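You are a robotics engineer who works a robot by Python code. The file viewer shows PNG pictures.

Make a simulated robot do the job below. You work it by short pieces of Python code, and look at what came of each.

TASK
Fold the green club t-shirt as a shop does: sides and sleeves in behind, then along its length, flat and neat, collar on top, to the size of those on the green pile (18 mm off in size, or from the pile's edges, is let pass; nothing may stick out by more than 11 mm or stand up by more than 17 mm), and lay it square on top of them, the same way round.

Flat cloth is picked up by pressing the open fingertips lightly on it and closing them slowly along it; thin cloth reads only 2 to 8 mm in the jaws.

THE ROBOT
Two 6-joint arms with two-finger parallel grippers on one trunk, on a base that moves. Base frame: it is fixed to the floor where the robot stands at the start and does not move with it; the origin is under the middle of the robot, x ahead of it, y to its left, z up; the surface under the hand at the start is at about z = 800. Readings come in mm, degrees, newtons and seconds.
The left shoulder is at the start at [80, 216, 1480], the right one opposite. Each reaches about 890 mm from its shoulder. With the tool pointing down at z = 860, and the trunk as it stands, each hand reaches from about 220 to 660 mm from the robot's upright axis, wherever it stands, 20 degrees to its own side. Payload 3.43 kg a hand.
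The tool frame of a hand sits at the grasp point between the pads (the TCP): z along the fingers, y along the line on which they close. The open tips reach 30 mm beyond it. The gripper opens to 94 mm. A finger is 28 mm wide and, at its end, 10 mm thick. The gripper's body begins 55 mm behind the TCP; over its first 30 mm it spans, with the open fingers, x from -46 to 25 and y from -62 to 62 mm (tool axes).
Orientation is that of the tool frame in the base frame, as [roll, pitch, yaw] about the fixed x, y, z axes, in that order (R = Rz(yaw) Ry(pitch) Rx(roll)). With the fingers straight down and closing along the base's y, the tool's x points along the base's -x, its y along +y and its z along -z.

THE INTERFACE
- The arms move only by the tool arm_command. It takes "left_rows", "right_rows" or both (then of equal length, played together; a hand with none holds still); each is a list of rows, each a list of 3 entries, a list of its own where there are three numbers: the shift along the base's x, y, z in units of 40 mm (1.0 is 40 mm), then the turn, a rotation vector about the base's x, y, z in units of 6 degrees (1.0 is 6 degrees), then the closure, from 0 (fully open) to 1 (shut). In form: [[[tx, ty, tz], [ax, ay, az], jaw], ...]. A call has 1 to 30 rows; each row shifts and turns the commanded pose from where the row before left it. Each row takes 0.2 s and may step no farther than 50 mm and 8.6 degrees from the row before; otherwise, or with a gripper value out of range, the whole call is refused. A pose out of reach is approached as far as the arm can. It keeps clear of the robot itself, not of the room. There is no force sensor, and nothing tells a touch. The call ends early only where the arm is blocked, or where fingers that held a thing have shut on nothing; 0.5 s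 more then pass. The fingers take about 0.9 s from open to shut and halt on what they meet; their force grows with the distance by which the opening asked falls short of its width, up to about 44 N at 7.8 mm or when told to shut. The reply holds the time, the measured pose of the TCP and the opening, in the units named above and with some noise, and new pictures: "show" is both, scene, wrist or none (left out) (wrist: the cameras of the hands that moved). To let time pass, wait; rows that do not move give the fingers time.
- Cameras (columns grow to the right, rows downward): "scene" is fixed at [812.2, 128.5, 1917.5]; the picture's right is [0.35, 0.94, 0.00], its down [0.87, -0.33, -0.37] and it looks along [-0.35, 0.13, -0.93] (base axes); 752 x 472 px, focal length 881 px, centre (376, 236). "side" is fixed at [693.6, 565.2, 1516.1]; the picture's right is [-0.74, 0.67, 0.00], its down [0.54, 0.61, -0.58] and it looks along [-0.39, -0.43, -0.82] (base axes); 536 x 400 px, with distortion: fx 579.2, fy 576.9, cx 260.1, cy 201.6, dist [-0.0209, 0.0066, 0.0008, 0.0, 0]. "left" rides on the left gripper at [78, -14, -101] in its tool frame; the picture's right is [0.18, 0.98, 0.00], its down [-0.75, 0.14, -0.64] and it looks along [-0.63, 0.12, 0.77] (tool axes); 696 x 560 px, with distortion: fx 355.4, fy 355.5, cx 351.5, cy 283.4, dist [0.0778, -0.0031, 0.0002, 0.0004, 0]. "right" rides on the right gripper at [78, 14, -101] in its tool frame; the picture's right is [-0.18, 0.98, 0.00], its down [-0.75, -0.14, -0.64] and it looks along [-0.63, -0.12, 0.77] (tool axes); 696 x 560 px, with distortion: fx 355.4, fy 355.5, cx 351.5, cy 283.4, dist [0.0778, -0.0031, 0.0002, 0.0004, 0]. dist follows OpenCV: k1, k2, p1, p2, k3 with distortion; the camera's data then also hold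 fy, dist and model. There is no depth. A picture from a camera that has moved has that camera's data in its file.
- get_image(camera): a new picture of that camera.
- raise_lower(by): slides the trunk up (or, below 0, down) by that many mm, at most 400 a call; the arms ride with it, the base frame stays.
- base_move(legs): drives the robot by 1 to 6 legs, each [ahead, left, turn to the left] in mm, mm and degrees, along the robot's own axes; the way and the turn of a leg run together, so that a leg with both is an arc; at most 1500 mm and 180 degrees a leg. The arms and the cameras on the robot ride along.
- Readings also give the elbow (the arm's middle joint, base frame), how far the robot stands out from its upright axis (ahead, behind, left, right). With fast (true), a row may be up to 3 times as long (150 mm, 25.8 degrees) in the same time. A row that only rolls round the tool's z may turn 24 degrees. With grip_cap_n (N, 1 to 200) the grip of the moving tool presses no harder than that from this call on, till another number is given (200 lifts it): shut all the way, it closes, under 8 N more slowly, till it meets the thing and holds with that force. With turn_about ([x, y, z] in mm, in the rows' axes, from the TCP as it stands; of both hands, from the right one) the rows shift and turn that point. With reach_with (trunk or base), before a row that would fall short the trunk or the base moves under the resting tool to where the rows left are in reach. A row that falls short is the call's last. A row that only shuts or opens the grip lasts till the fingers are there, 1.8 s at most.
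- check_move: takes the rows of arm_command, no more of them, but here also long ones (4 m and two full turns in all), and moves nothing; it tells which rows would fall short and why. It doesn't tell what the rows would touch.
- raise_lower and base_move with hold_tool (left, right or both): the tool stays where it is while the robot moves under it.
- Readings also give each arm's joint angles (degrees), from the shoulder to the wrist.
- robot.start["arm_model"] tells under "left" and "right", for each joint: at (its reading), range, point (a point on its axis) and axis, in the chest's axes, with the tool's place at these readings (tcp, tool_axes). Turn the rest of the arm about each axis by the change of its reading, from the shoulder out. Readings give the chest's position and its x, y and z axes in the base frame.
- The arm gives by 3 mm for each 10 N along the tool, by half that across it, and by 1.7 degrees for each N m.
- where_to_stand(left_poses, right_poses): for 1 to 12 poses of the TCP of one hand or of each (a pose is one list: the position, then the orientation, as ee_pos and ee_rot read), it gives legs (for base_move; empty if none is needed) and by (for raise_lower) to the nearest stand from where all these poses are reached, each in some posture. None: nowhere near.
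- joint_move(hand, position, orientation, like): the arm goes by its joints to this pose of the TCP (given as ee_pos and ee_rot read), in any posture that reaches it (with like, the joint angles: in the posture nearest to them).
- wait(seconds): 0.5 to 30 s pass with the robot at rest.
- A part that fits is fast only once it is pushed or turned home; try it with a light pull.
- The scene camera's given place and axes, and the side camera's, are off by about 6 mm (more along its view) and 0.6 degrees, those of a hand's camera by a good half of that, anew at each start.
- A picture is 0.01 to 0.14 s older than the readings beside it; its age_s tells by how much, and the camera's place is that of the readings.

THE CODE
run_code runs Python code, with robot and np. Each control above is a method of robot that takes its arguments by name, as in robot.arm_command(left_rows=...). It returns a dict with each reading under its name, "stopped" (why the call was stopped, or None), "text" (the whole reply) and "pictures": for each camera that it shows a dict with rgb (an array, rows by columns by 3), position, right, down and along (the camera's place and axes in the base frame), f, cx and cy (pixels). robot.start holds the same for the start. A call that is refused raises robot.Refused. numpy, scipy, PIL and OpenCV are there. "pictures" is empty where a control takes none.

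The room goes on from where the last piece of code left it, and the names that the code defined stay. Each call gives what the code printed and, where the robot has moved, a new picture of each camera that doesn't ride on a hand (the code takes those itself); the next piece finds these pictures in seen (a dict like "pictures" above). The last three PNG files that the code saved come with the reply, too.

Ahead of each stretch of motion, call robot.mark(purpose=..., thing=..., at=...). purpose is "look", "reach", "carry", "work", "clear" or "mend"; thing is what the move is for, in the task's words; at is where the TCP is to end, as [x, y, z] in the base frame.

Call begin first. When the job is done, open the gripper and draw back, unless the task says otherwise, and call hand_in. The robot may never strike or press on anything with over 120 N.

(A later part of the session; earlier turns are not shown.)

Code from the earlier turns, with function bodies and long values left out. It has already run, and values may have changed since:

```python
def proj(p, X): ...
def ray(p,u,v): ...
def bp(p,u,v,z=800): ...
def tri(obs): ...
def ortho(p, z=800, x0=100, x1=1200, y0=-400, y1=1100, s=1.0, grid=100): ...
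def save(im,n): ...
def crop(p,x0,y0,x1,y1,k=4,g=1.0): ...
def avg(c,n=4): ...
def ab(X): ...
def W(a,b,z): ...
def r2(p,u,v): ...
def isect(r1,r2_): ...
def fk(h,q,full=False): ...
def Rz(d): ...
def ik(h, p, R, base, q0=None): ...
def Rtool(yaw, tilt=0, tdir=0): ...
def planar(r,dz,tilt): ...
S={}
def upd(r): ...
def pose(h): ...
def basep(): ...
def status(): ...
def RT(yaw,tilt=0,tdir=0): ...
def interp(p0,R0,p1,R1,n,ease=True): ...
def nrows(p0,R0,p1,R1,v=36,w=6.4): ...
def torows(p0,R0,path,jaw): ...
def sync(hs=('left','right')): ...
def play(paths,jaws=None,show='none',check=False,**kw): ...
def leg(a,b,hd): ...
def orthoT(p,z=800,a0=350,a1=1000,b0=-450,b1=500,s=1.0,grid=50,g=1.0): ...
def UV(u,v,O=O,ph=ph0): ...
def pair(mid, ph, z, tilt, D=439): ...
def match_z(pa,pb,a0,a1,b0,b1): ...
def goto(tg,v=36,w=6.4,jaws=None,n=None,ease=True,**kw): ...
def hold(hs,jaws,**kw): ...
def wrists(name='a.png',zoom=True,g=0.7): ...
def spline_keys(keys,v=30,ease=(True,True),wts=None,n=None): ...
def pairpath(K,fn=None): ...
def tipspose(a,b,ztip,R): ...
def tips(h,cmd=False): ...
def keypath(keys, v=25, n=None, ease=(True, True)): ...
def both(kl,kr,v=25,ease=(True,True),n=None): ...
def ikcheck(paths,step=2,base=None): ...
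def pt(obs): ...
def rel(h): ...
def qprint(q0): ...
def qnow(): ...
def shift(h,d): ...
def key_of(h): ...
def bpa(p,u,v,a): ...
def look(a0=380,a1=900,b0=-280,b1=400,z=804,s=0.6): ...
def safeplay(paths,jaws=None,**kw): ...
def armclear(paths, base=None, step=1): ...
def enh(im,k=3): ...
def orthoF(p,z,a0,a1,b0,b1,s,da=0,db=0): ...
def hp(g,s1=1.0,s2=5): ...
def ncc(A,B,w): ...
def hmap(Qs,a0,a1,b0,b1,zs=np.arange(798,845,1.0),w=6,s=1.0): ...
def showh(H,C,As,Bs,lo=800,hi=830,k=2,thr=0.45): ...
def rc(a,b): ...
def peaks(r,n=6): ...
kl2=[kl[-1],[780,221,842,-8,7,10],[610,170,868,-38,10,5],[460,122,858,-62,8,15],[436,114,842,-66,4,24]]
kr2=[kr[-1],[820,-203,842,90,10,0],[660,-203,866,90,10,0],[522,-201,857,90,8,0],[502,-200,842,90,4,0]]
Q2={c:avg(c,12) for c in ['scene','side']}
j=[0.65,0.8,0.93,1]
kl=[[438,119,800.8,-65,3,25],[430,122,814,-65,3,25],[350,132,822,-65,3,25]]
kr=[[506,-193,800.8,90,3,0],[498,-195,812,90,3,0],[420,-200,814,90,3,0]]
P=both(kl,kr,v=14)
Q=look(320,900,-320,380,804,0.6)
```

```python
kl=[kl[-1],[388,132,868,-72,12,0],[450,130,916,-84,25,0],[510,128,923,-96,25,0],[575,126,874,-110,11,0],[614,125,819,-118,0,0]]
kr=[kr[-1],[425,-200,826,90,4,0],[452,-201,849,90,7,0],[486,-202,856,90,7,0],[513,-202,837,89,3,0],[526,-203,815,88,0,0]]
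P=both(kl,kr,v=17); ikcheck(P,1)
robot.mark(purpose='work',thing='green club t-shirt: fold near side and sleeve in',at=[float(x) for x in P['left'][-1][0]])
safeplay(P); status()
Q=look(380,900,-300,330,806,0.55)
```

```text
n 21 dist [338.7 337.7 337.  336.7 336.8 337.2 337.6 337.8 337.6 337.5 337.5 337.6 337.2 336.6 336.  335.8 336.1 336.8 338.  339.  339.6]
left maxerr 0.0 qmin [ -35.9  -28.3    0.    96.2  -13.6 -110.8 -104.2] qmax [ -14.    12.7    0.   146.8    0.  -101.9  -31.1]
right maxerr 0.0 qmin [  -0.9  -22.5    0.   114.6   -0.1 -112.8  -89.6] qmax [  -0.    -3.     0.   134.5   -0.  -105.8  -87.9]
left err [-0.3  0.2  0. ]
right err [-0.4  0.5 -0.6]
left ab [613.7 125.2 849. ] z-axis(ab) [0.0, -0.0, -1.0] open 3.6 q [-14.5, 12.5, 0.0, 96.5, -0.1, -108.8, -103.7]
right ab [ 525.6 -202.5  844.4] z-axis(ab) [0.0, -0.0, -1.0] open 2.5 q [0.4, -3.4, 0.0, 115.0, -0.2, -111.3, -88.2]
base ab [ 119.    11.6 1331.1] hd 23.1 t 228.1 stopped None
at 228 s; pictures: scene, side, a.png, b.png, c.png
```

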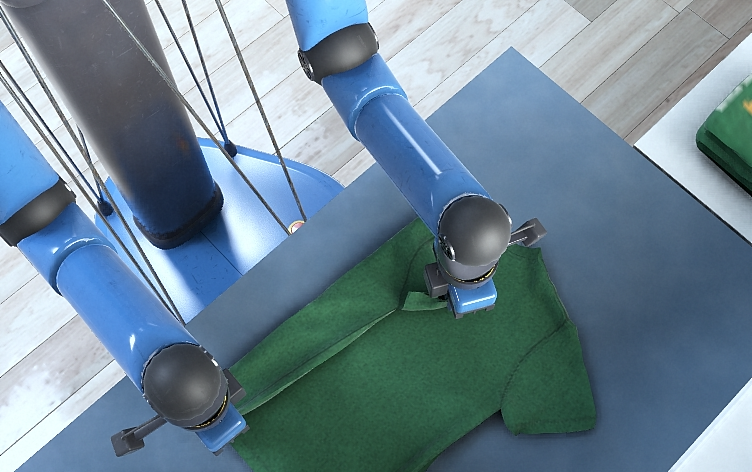

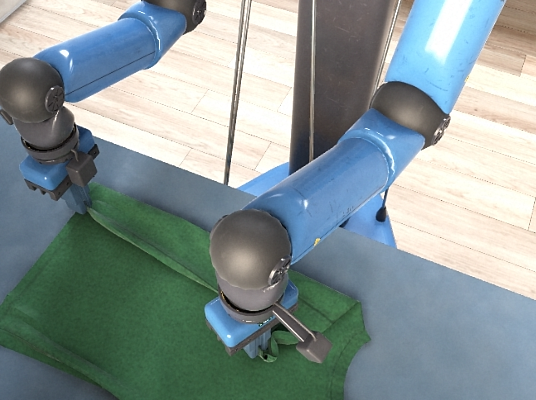

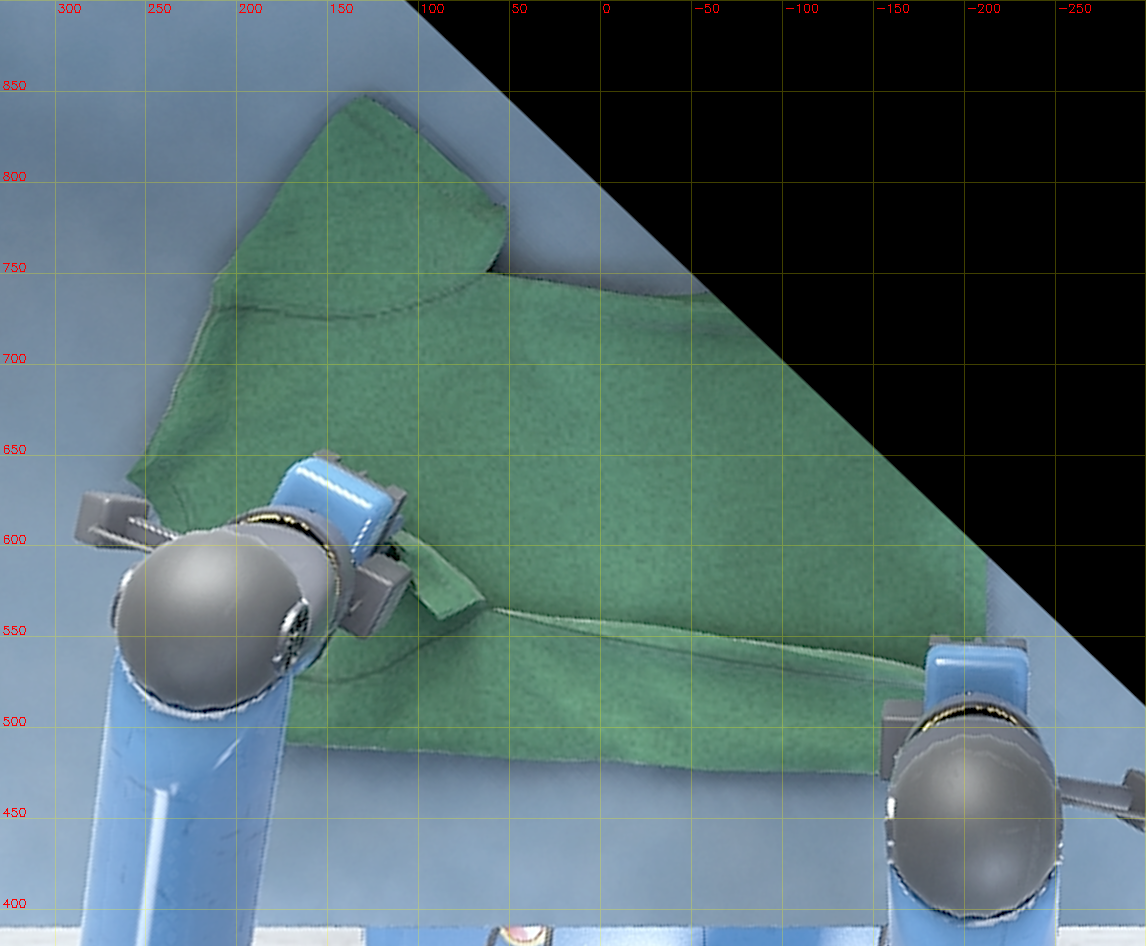

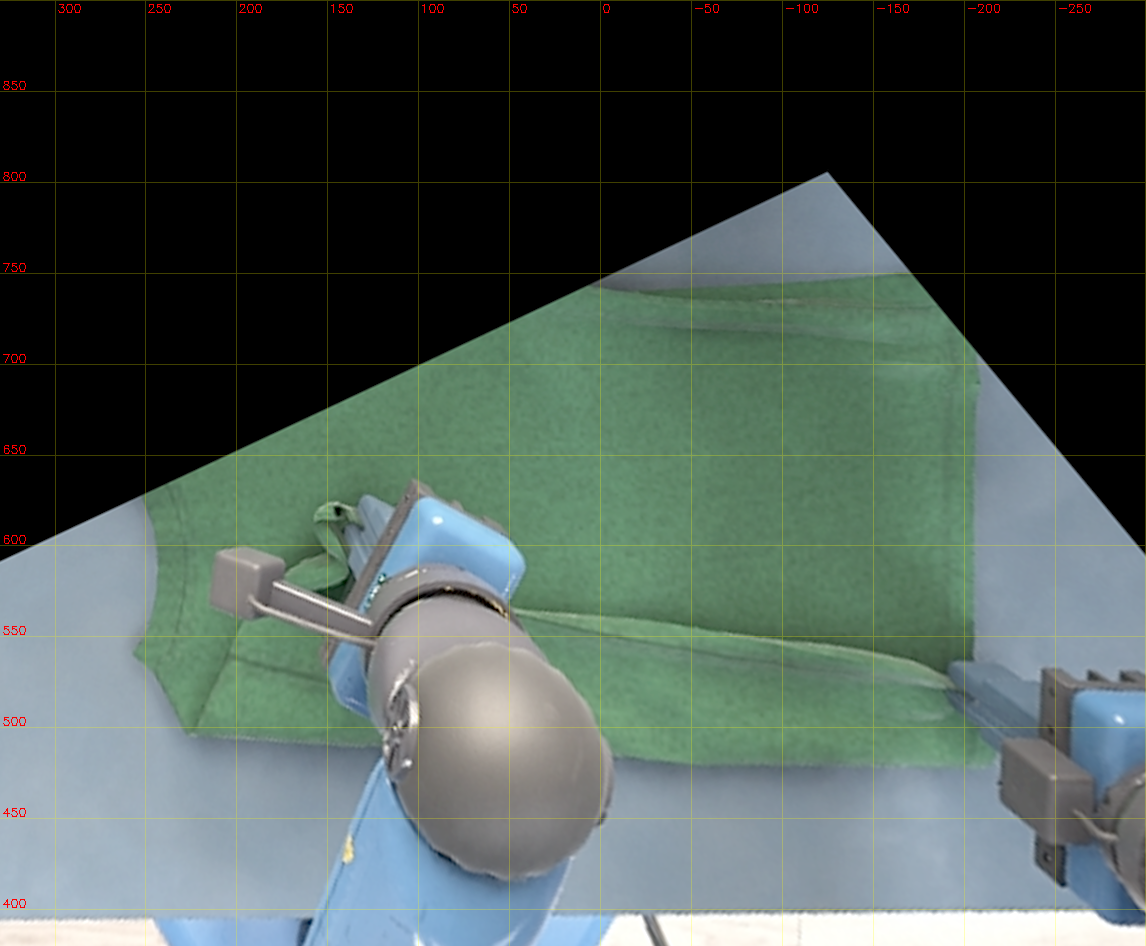

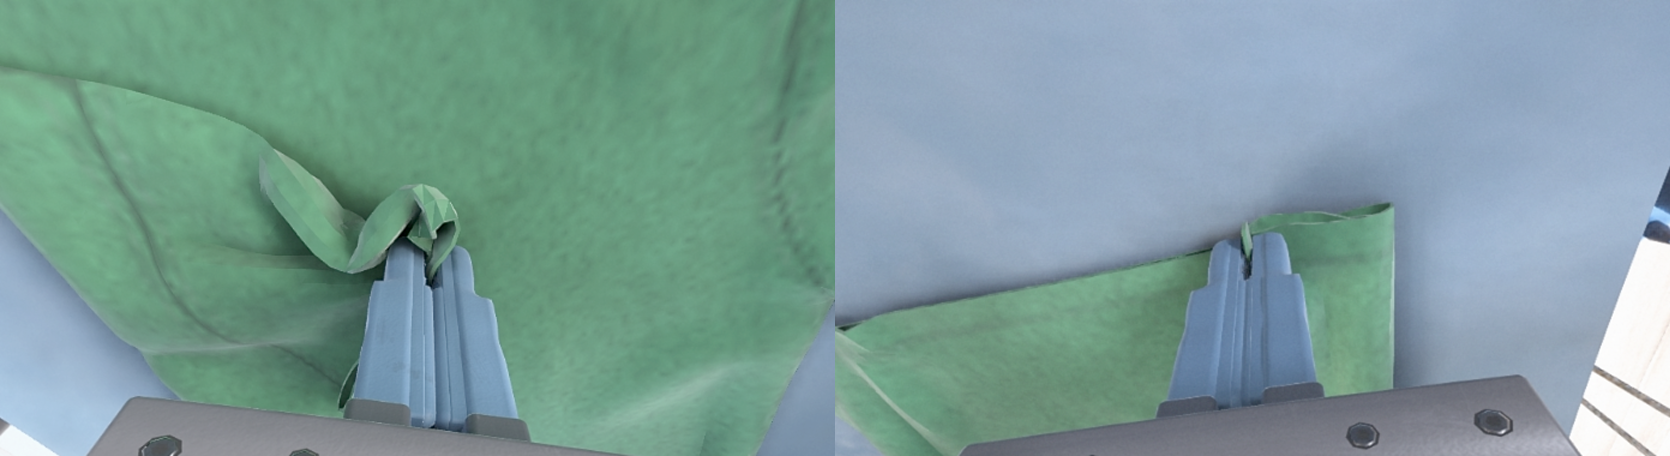

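```python
kl=[kl[-1],[615,126,816,-118,0,0],[615,126,814,-118,0,0]]
kr=[kr[-1],[529,-203,813,88,0,0],[531,-203,811,88,0,0]]
P=both(kl,kr,n=2)
for h in P: P[h]=P[h]+[P[h][-1]]*3
robot.mark(purpose='clear',thing='near side of the green club t-shirt',at=[float(x) for x in P['left'][-1][0]])
safeplay(P,{'left':[1,1,0.8,0.6,0.45],'right':[1,1,0.8,0.62,0.52]}); status()
Q=look(380,900,-300,330,806,0.55)
```

```text
n 2 dist [340.1 339.6]
left err [ 0.5  0.1 -0.1]
right err [ 0.3  0.4 -0.7]
left ab [615.5 126.1 843.9] z-axis(ab) [0.0, 0.0, -1.0] open 51.7 q [-14.3, 12.6, 0.0, 95.5, 0.0, -107.9, -103.8]
right ab [ 531.3 -202.6  840.3] z-axis(ab) [0.0, -0.0, -1.0] open 45.4 q [0.5, -2.6, 0.0, 113.4, -0.2, -110.6, -88.3]
base ab [ 119.    11.6 1331.1] hd 23.1 t 230.0 stopped None
at 230 s; pictures: scene, side, a.png, b.png, c.png
```

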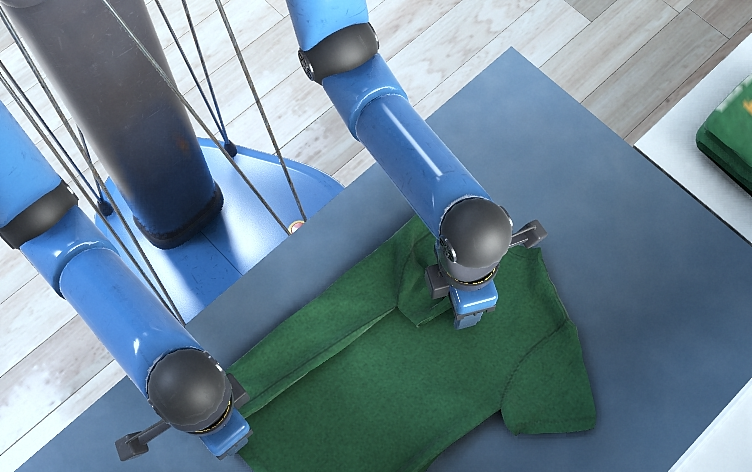

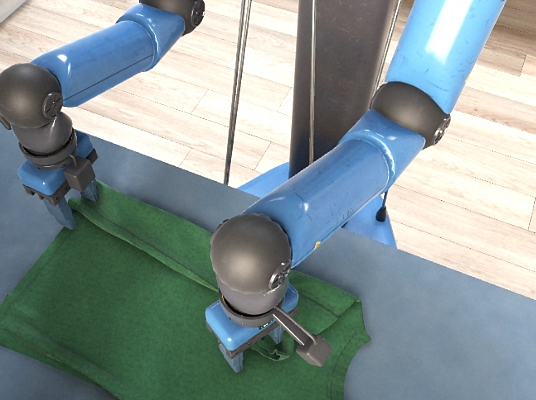

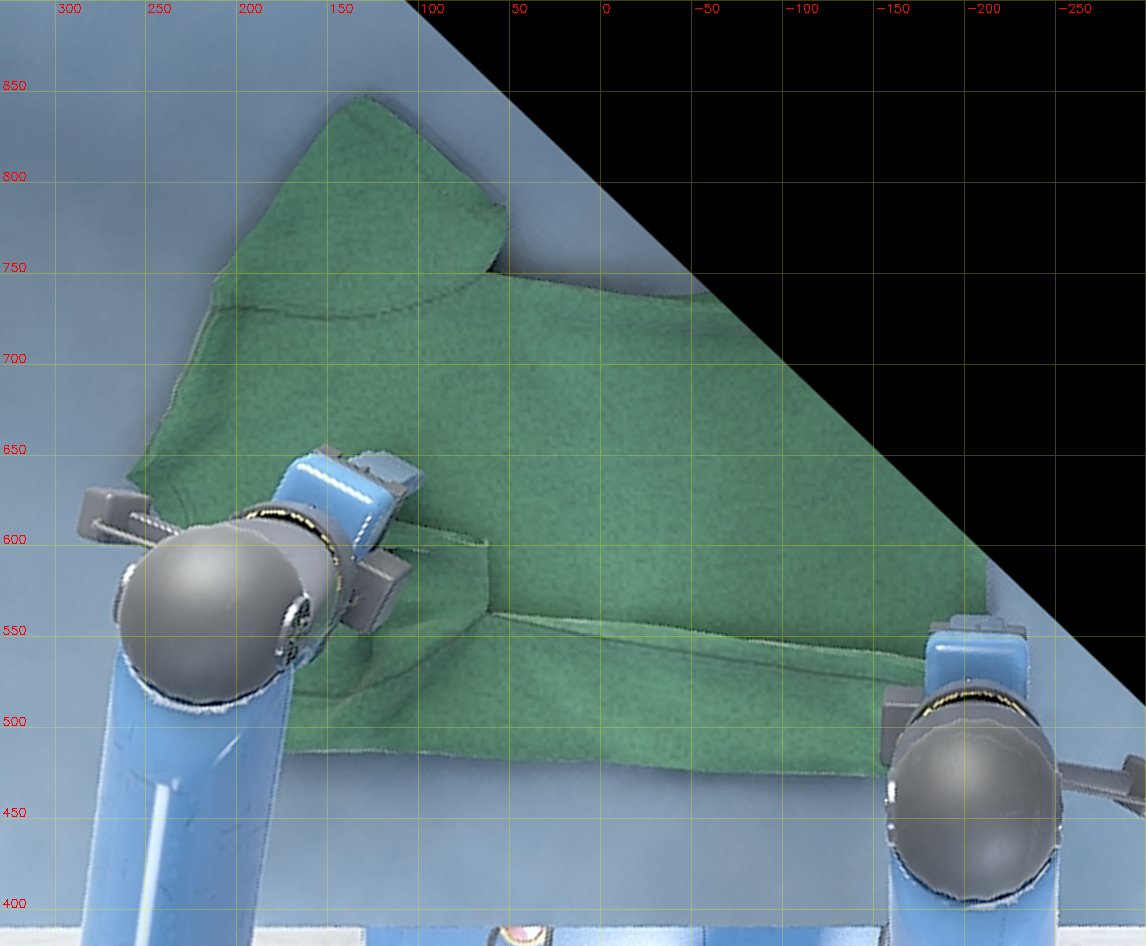

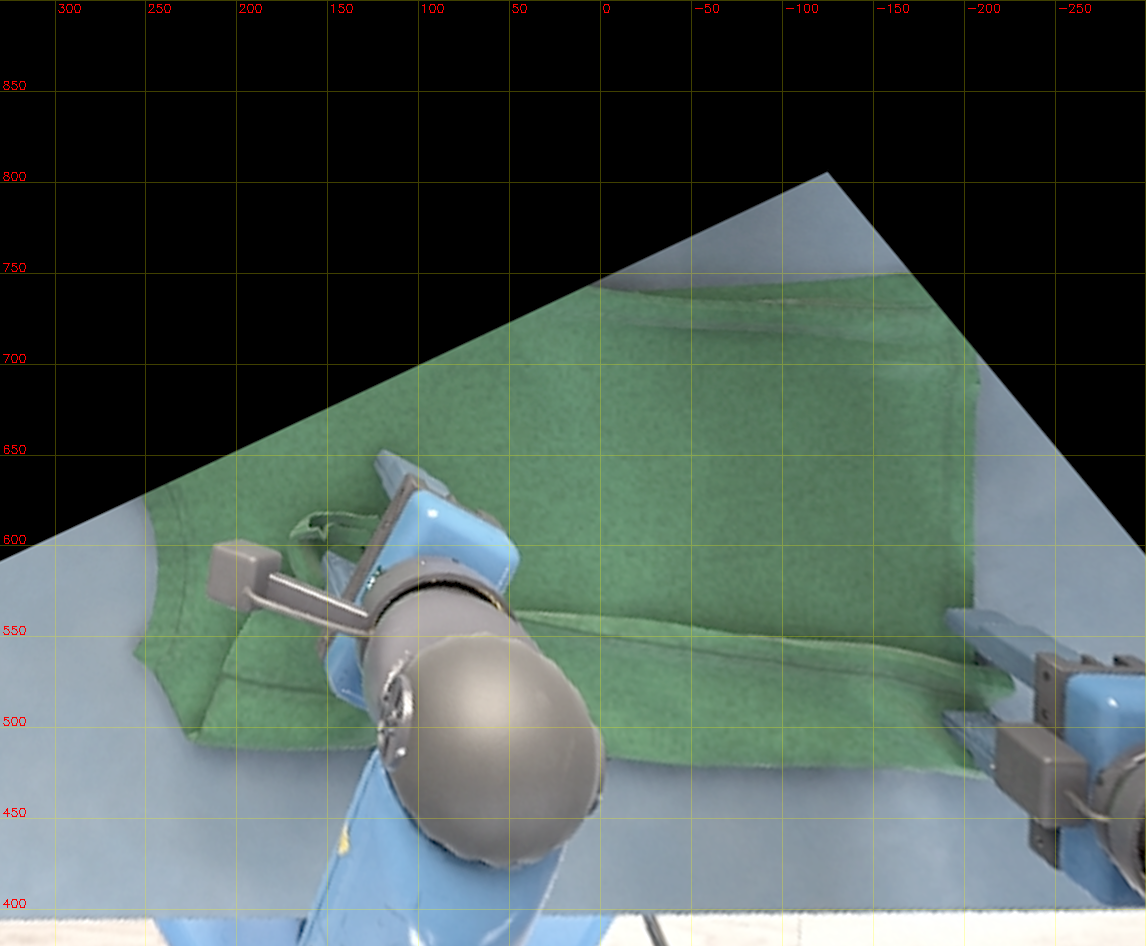

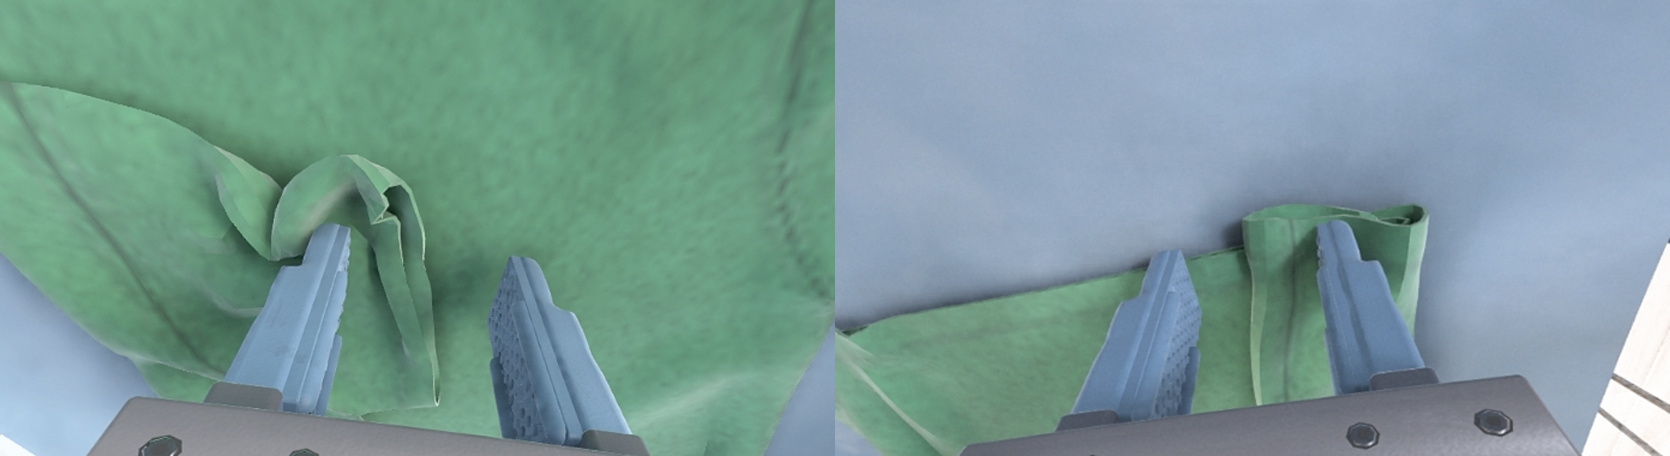

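```python
kl=[kl[-1],[630,125,813,-116,0,0],[646,124,812.5,-114,0,0]]
kr=[kr[-1],[543,-202,810.5,88,0,0],[555,-201,810.5,88,0,0]]
P=both(kl,kr,n=4)
robot.mark(purpose='work',thing='green club t-shirt: smooth the near flap',at=[float(x) for x in P['left'][-1][0]])
safeplay(P); status()
Q=look(380,900,-300,330,806,0.55)
```

```text
n 4 dist [339.1 338.4 337.8 337.5]
left err [ 0.4  0.1 -0.1]
right err [-0.6  0.2 -0.6]
left ab [646.4 124.1 842.4] z-axis(ab) [-0.0, 0.0, -1.0] open 51.7 q [-13.6, 17.5, 0.0, 88.3, 0.0, -105.9, -100.4]
right ab [ 554.4 -200.8  839.9] z-axis(ab) [0.0, -0.0, -1.0] open 45.4 q [0.1, 0.9, 0.0, 109.4, -0.2, -110.2, -87.9]
base ab [ 119.    11.6 1331.1] hd 23.1 t 231.4 stopped None
at 231 s; pictures: scene, side, a.png, b.png, c.png
```

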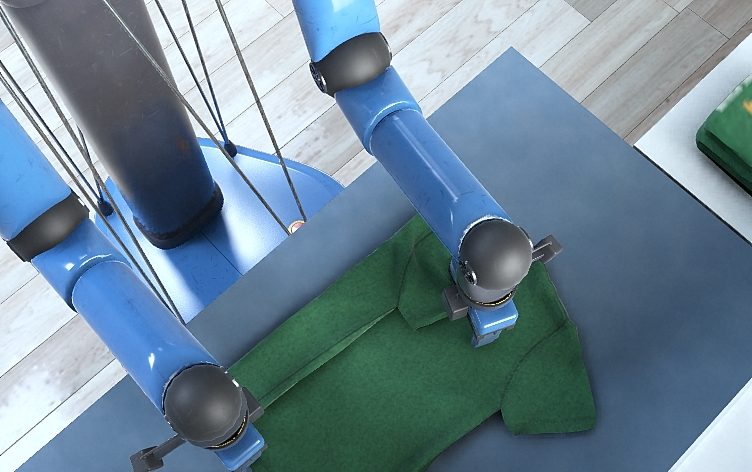

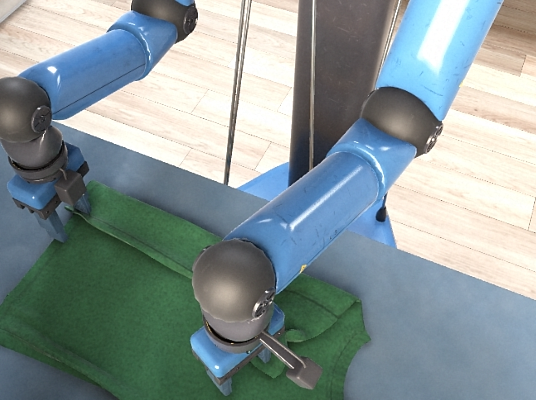

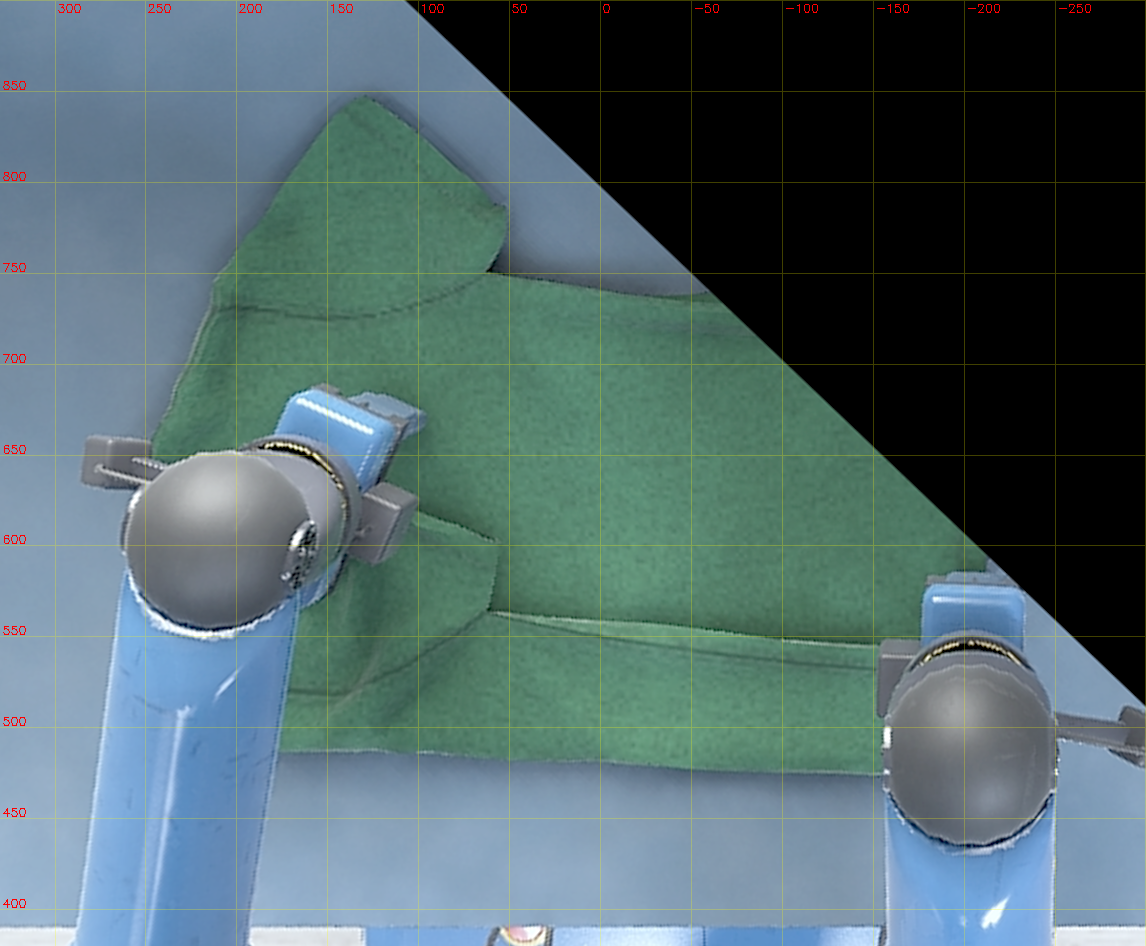

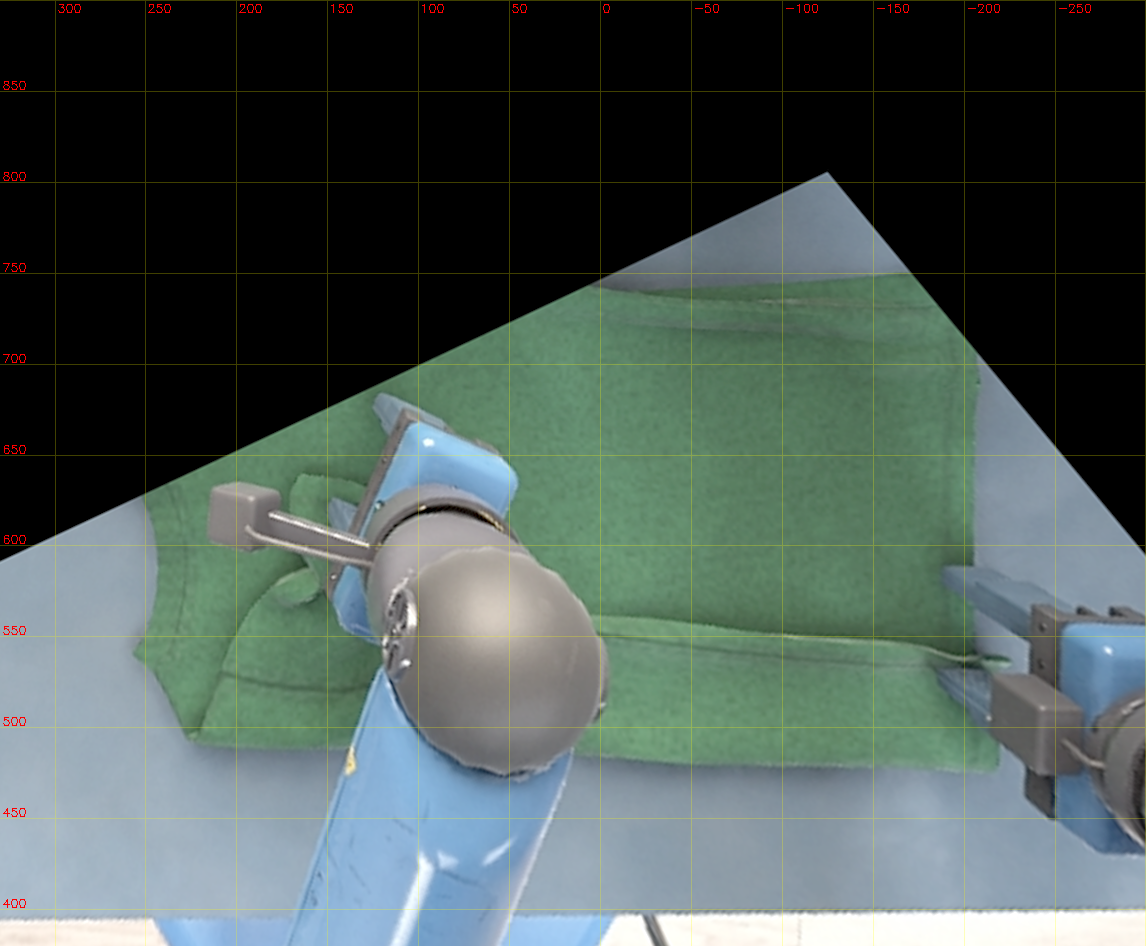

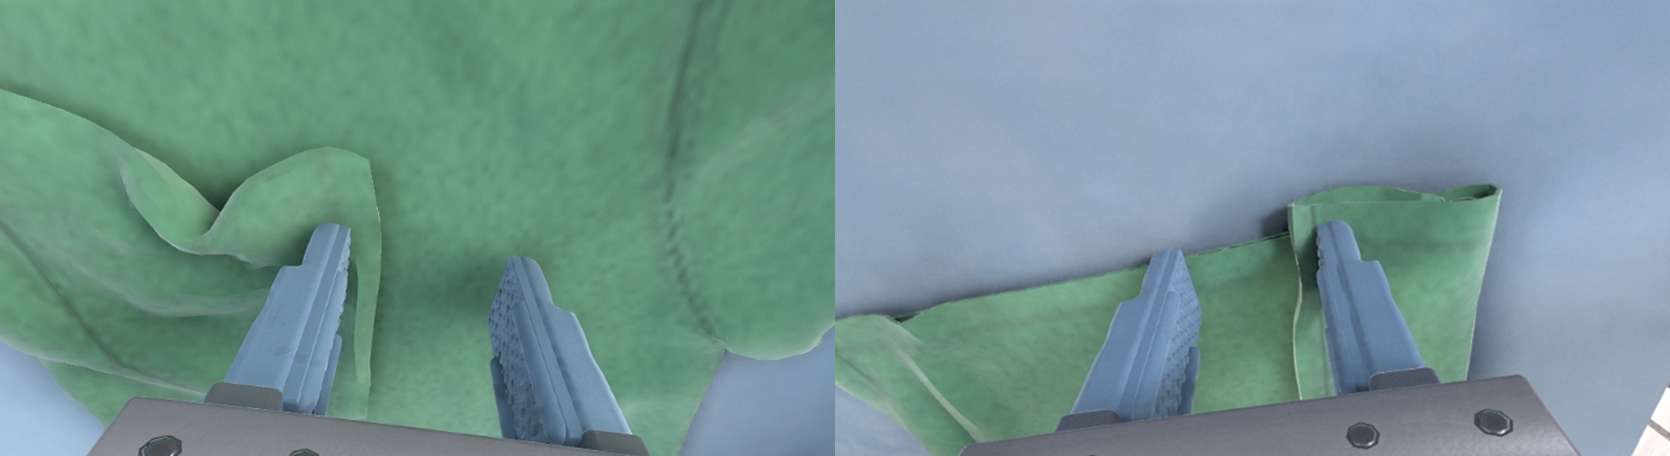

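```python
kl=[kl[-1],[648,123,809,-114,0,0],[660,116,808.5,-114,0,0],[674,108,808.5,-114,0,0]]
kr=[kr[-1],[558,-201,809.5,88,0,0],[568,-200,809,88,0,0],[578,-199,809,88,0,0]]
P=both(kl,kr,n=5)
safeplay(P); print(tips('left'),tips('right'))
Q=look(380,900,-300,330,806,0.55)
```

```text
n 5 dist [336.4 332.9 327.1 323.4 321.7]
left err [ 0.1  1.3 -0.3]
right err [-0.9  0.3 -0.3]
[674.1 109.3 808.2] [ 577.2 -198.8  808.7]
at 233 s; pictures: scene, side, a.png, b.png, c.png
```

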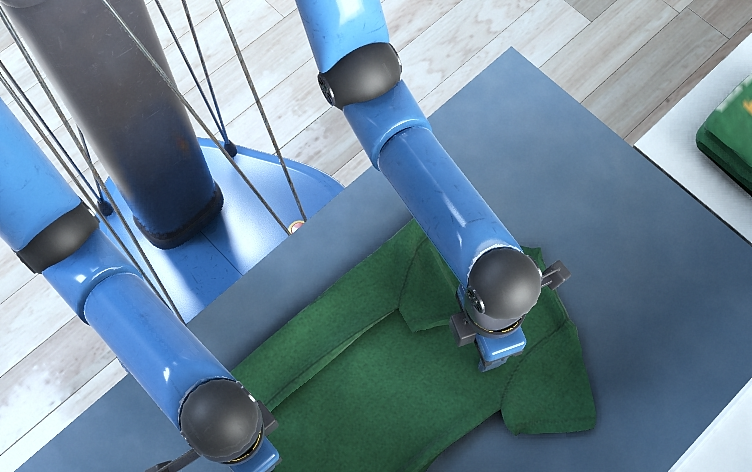

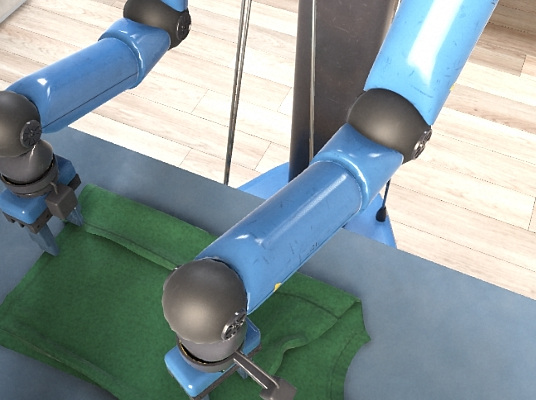

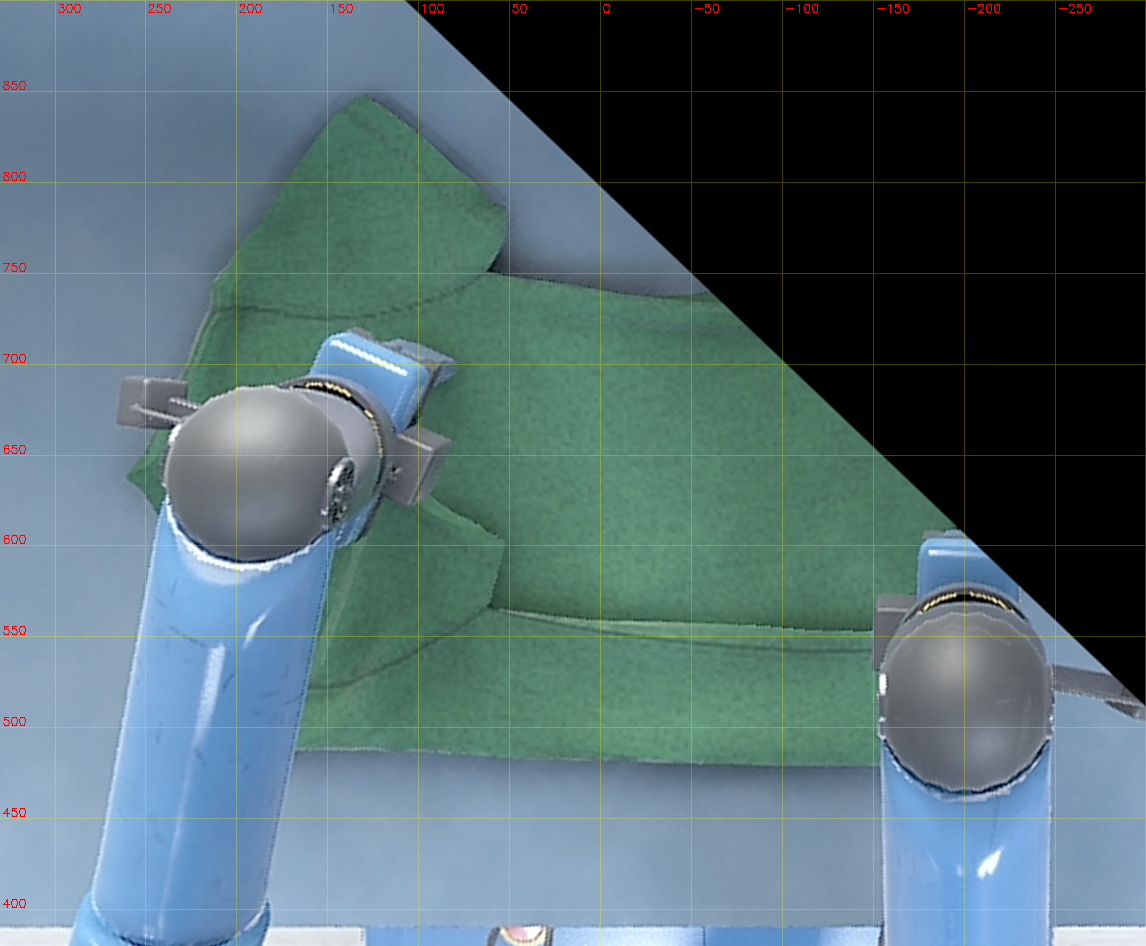

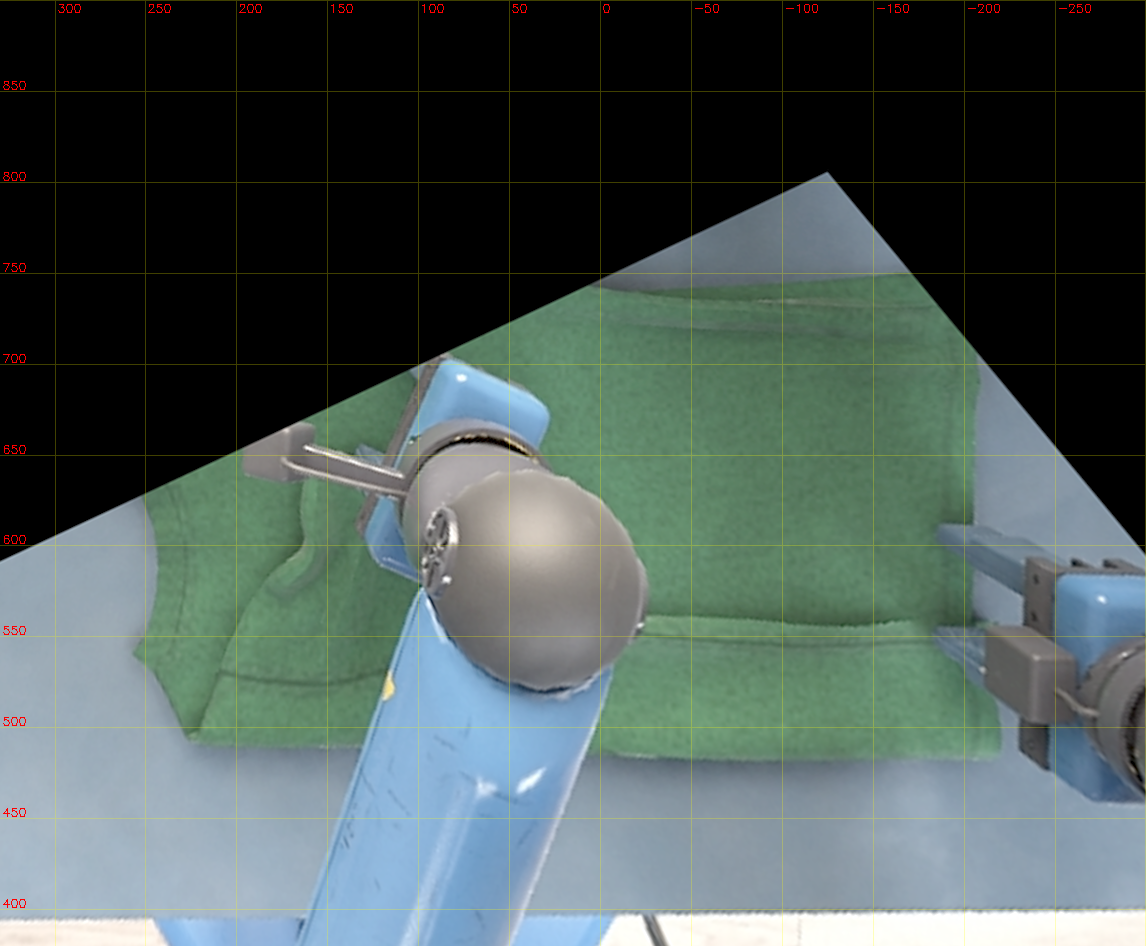

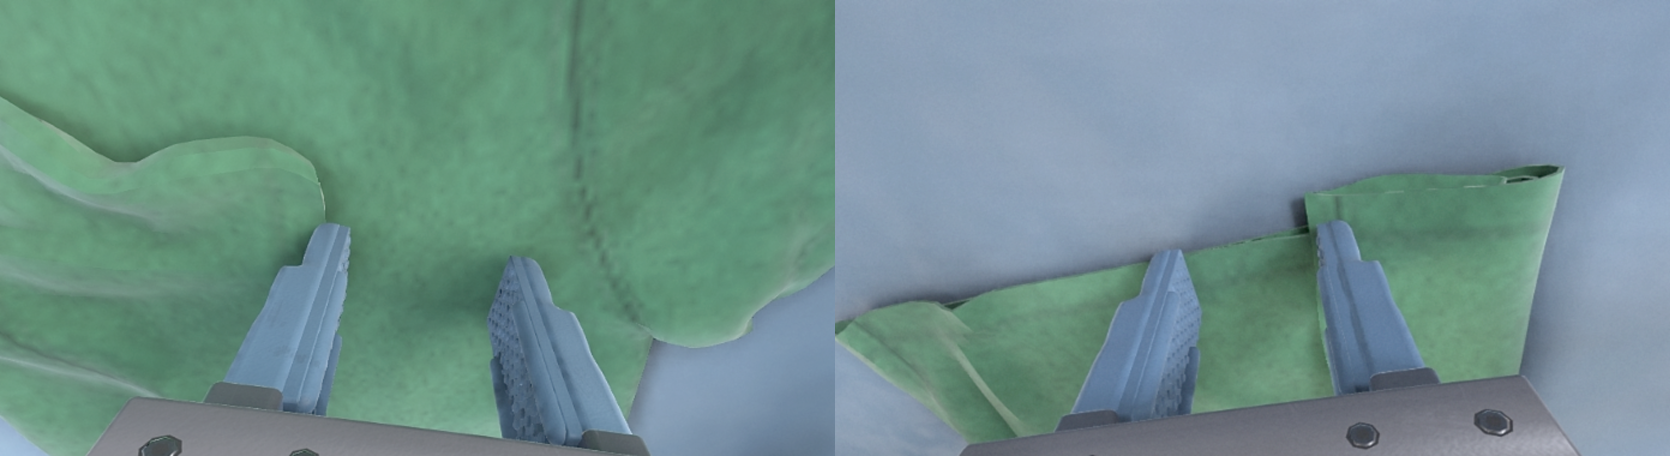

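```python
for tl,td in((0,0),(3,143),(4,53),(3,0)):
    q,e,_=ik('left',*tipspose(818,96,801,RT(-127,tl,td)),basep(),S['left_joint angles']); print(tl,td,np.round(q),round(e,1))
kl=[kl[-1],[682,106,834,-115,3,0],[755,101,856,-122,7,0],[816,98,840,-127,5,0]]
kr=[kr[-1],[586,-199,834,88,3,0],[675,-198,856,90,4,0],[750,-196,840,90,0,0]]
P=both(kl,kr,v=28); ikcheck(P,1)
robot.mark(purpose='reach',thing='far cuff and far hem corner of the green club t-shirt',at=[float(x) for x in P['left'][-1][0]])
safeplay(P,{'left':0.55,'right':0.5}); status()
Q=look(380,900,-300,330,806,0.55)
save(np.hstack([orthoT(Q['left'],806,740,880,20,180,0.25,grid=20,g=0.7),orthoT(Q['right'],806,660,800,-260,-100,0.25,grid=20,g=0.7)]),'b.png')
```

```text
0 0 [ -12.   59.    0.   12.    0.  -69. -115.] 11.1
3 143 [ -13.   59.    0.   12.   -1.  -71. -114.] 18.5
4 53 [ -13.   59.    0.   12.   -4.  -68. -112.] 6.8
3 0 [ -12.   59.    0.   12.   -1.  -68. -115.] 3.2
n 9 dist [321.1 319.8 317.3 313.9 310.5 307.5 304.5 302.4 301.3]
left maxerr 0.0 qmin [ -14.6   22.2    0.    40.9   -1.6 -104.2 -114.7] qmax [ -12.4   48.1    0.    84.7   -0.3  -84.1 -100.1]
right maxerr 0.0 qmin [  -0.7    4.6    0.    67.3   -0.1 -111.6  -89.3] qmax [  -0.6   33.7    0.   108.8   -0.  -101.1  -87.3]
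left err [0.4 1.7 0.3]
right err [-0.8  0.3 -0.4]
left ab [813.7  99.7 870.2] z-axis(ab) [0.09, 0.0, -1.0] open 42.8 q [-12.6, 48.1, 0.0, 41.1, -1.1, -84.3, -114.6]
right ab [ 749.2 -195.7  869.6] z-axis(ab) [0.0, -0.0, -1.0] open 45.4 q [-0.4, 33.3, 0.0, 68.0, -0.1, -101.3, -89.6]
base ab [ 119.    11.6 1331.1] hd 23.1 t 235.6 stopped None
at 236 s; pictures: scene, side, a.png, c.png, b.png
```

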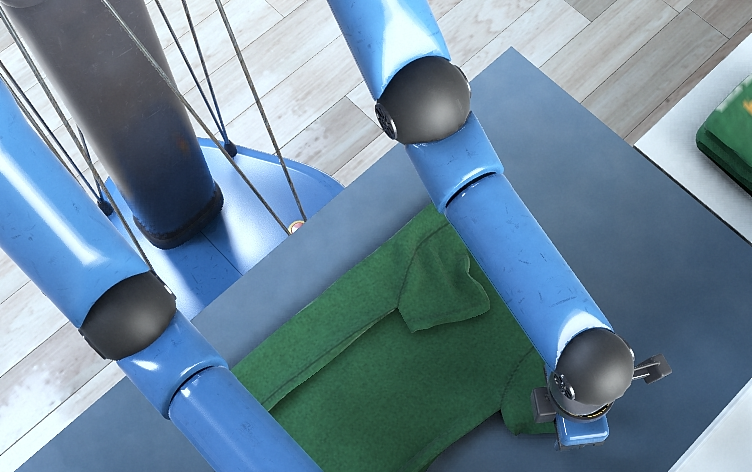

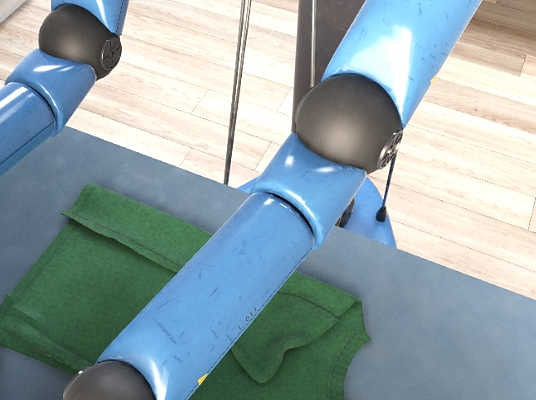

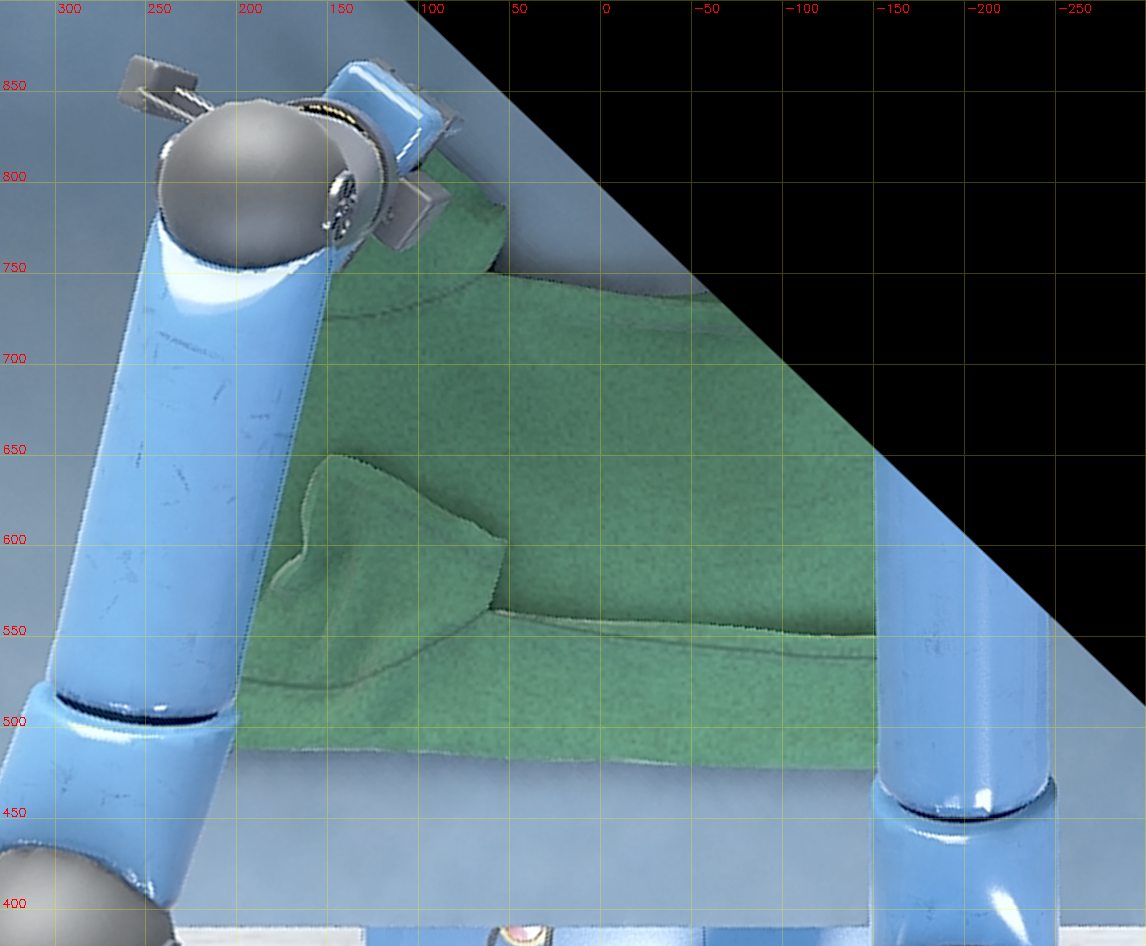

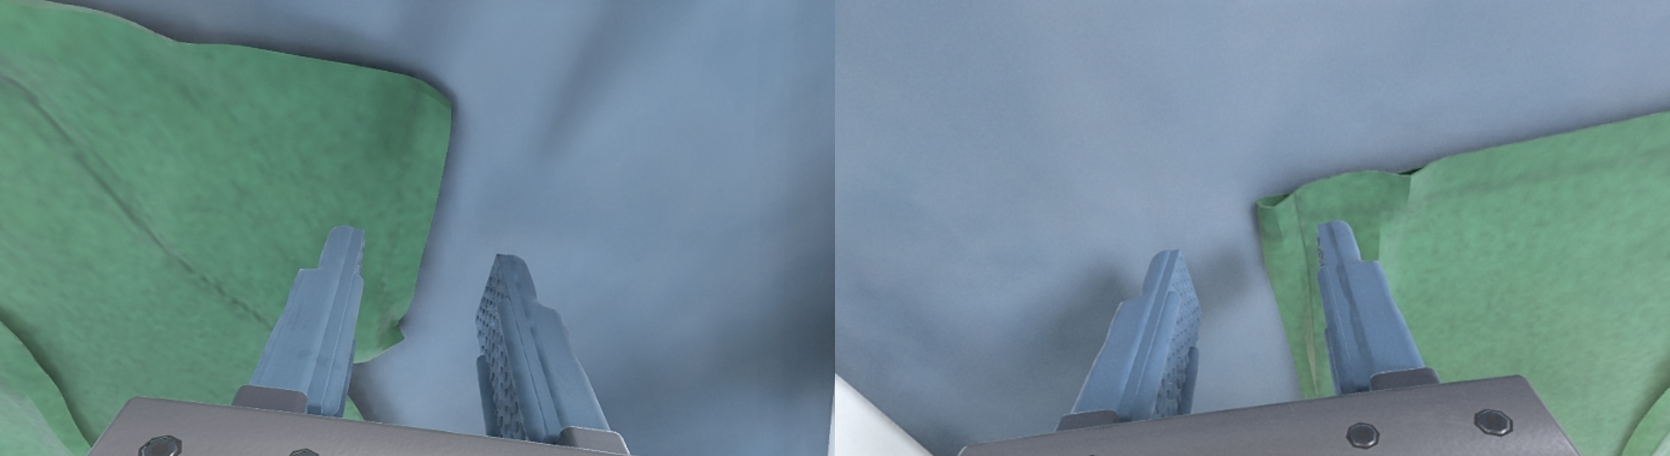

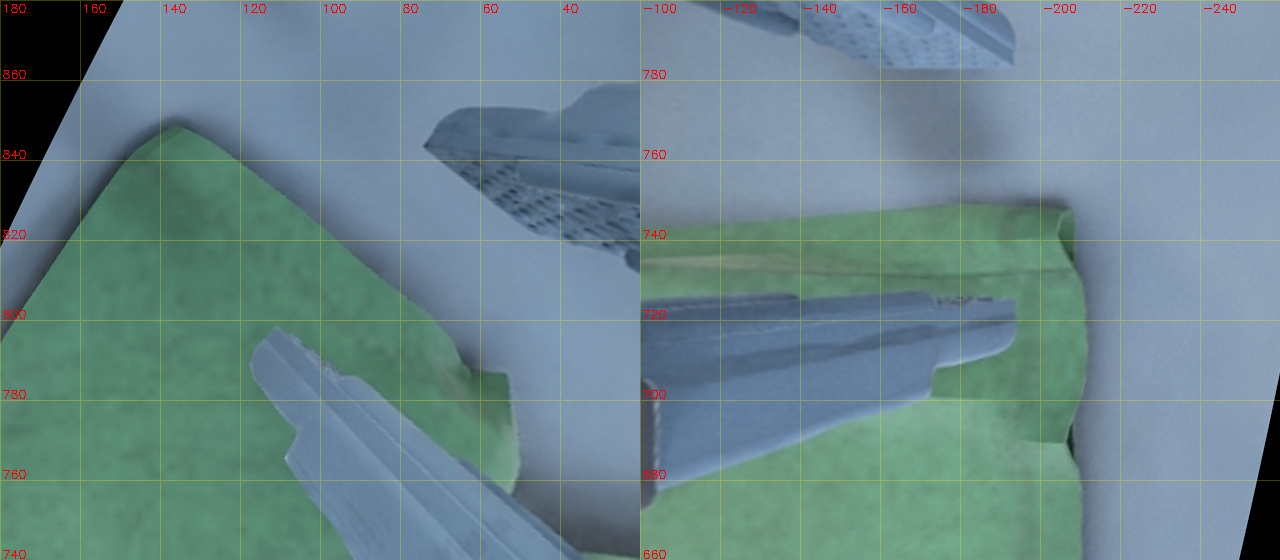

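```python
x,y,h0,zc=basep()
for dz in (-25,-30,-40,-50):
    for tl,td in((0,0),(3,53),(2,143),(4,80)):
        q,e,_=ik('left',*tipspose(819,100,801,RT(-127,tl,td)),(x,y,h0,zc+dz),S['left_joint angles']); print(dz,tl,td,np.round(q),round(e,1))
```

```text
-25 0 0 [ -12.   61.    0.   12.    0.  -73. -115.] 3.7
-25 3 53 [ -13.   61.    0.   12.   -3.  -72. -114.] 0.3
-25 2 143 [ -12.   61.    0.   12.   -1.  -74. -115.] 8.7
-25 4 80 [ -13.   61.    0.   12.   -4.  -73. -113.] 4.3
-30 0 0 [ -12.   61.    0.   12.    0.  -73. -115.] 2.3
-30 3 53 [ -13.   58.    0.   20.   -3.  -77. -114.] 0.0
-30 2 143 [ -12.   62.    0.   12.   -1.  -74. -115.] 7.3
-30 4 80 [ -13.   61.    0.   12.   -4.  -74. -113.] 2.9
-40 0 0 [ -12.   60.    0.   18.    0.  -77. -115.] 0.0
-40 3 53 [ -13.   55.    0.   27.   -3.  -81. -114.] 0.0
-40 2 143 [ -12.   62.    0.   12.   -1.  -76. -115.] 4.5
-40 4 80 [ -13.   62.    0.   12.   -4.  -75. -113.] 0.1
-50 0 0 [ -12.   57.    0.   25.    0.  -82. -115.] 0.0
-50 3 53 [ -13.   54.    0.   31.   -3.  -84. -114.] 0.0
-50 2 143 [ -12.   63.    0.   12.   -1.  -77. -115.] 1.9
-50 4 80 [ -13.   58.    0.   24.   -4.  -82. -113.] 0.0
at 236 s; pictures: none, as the robot has not moved
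```

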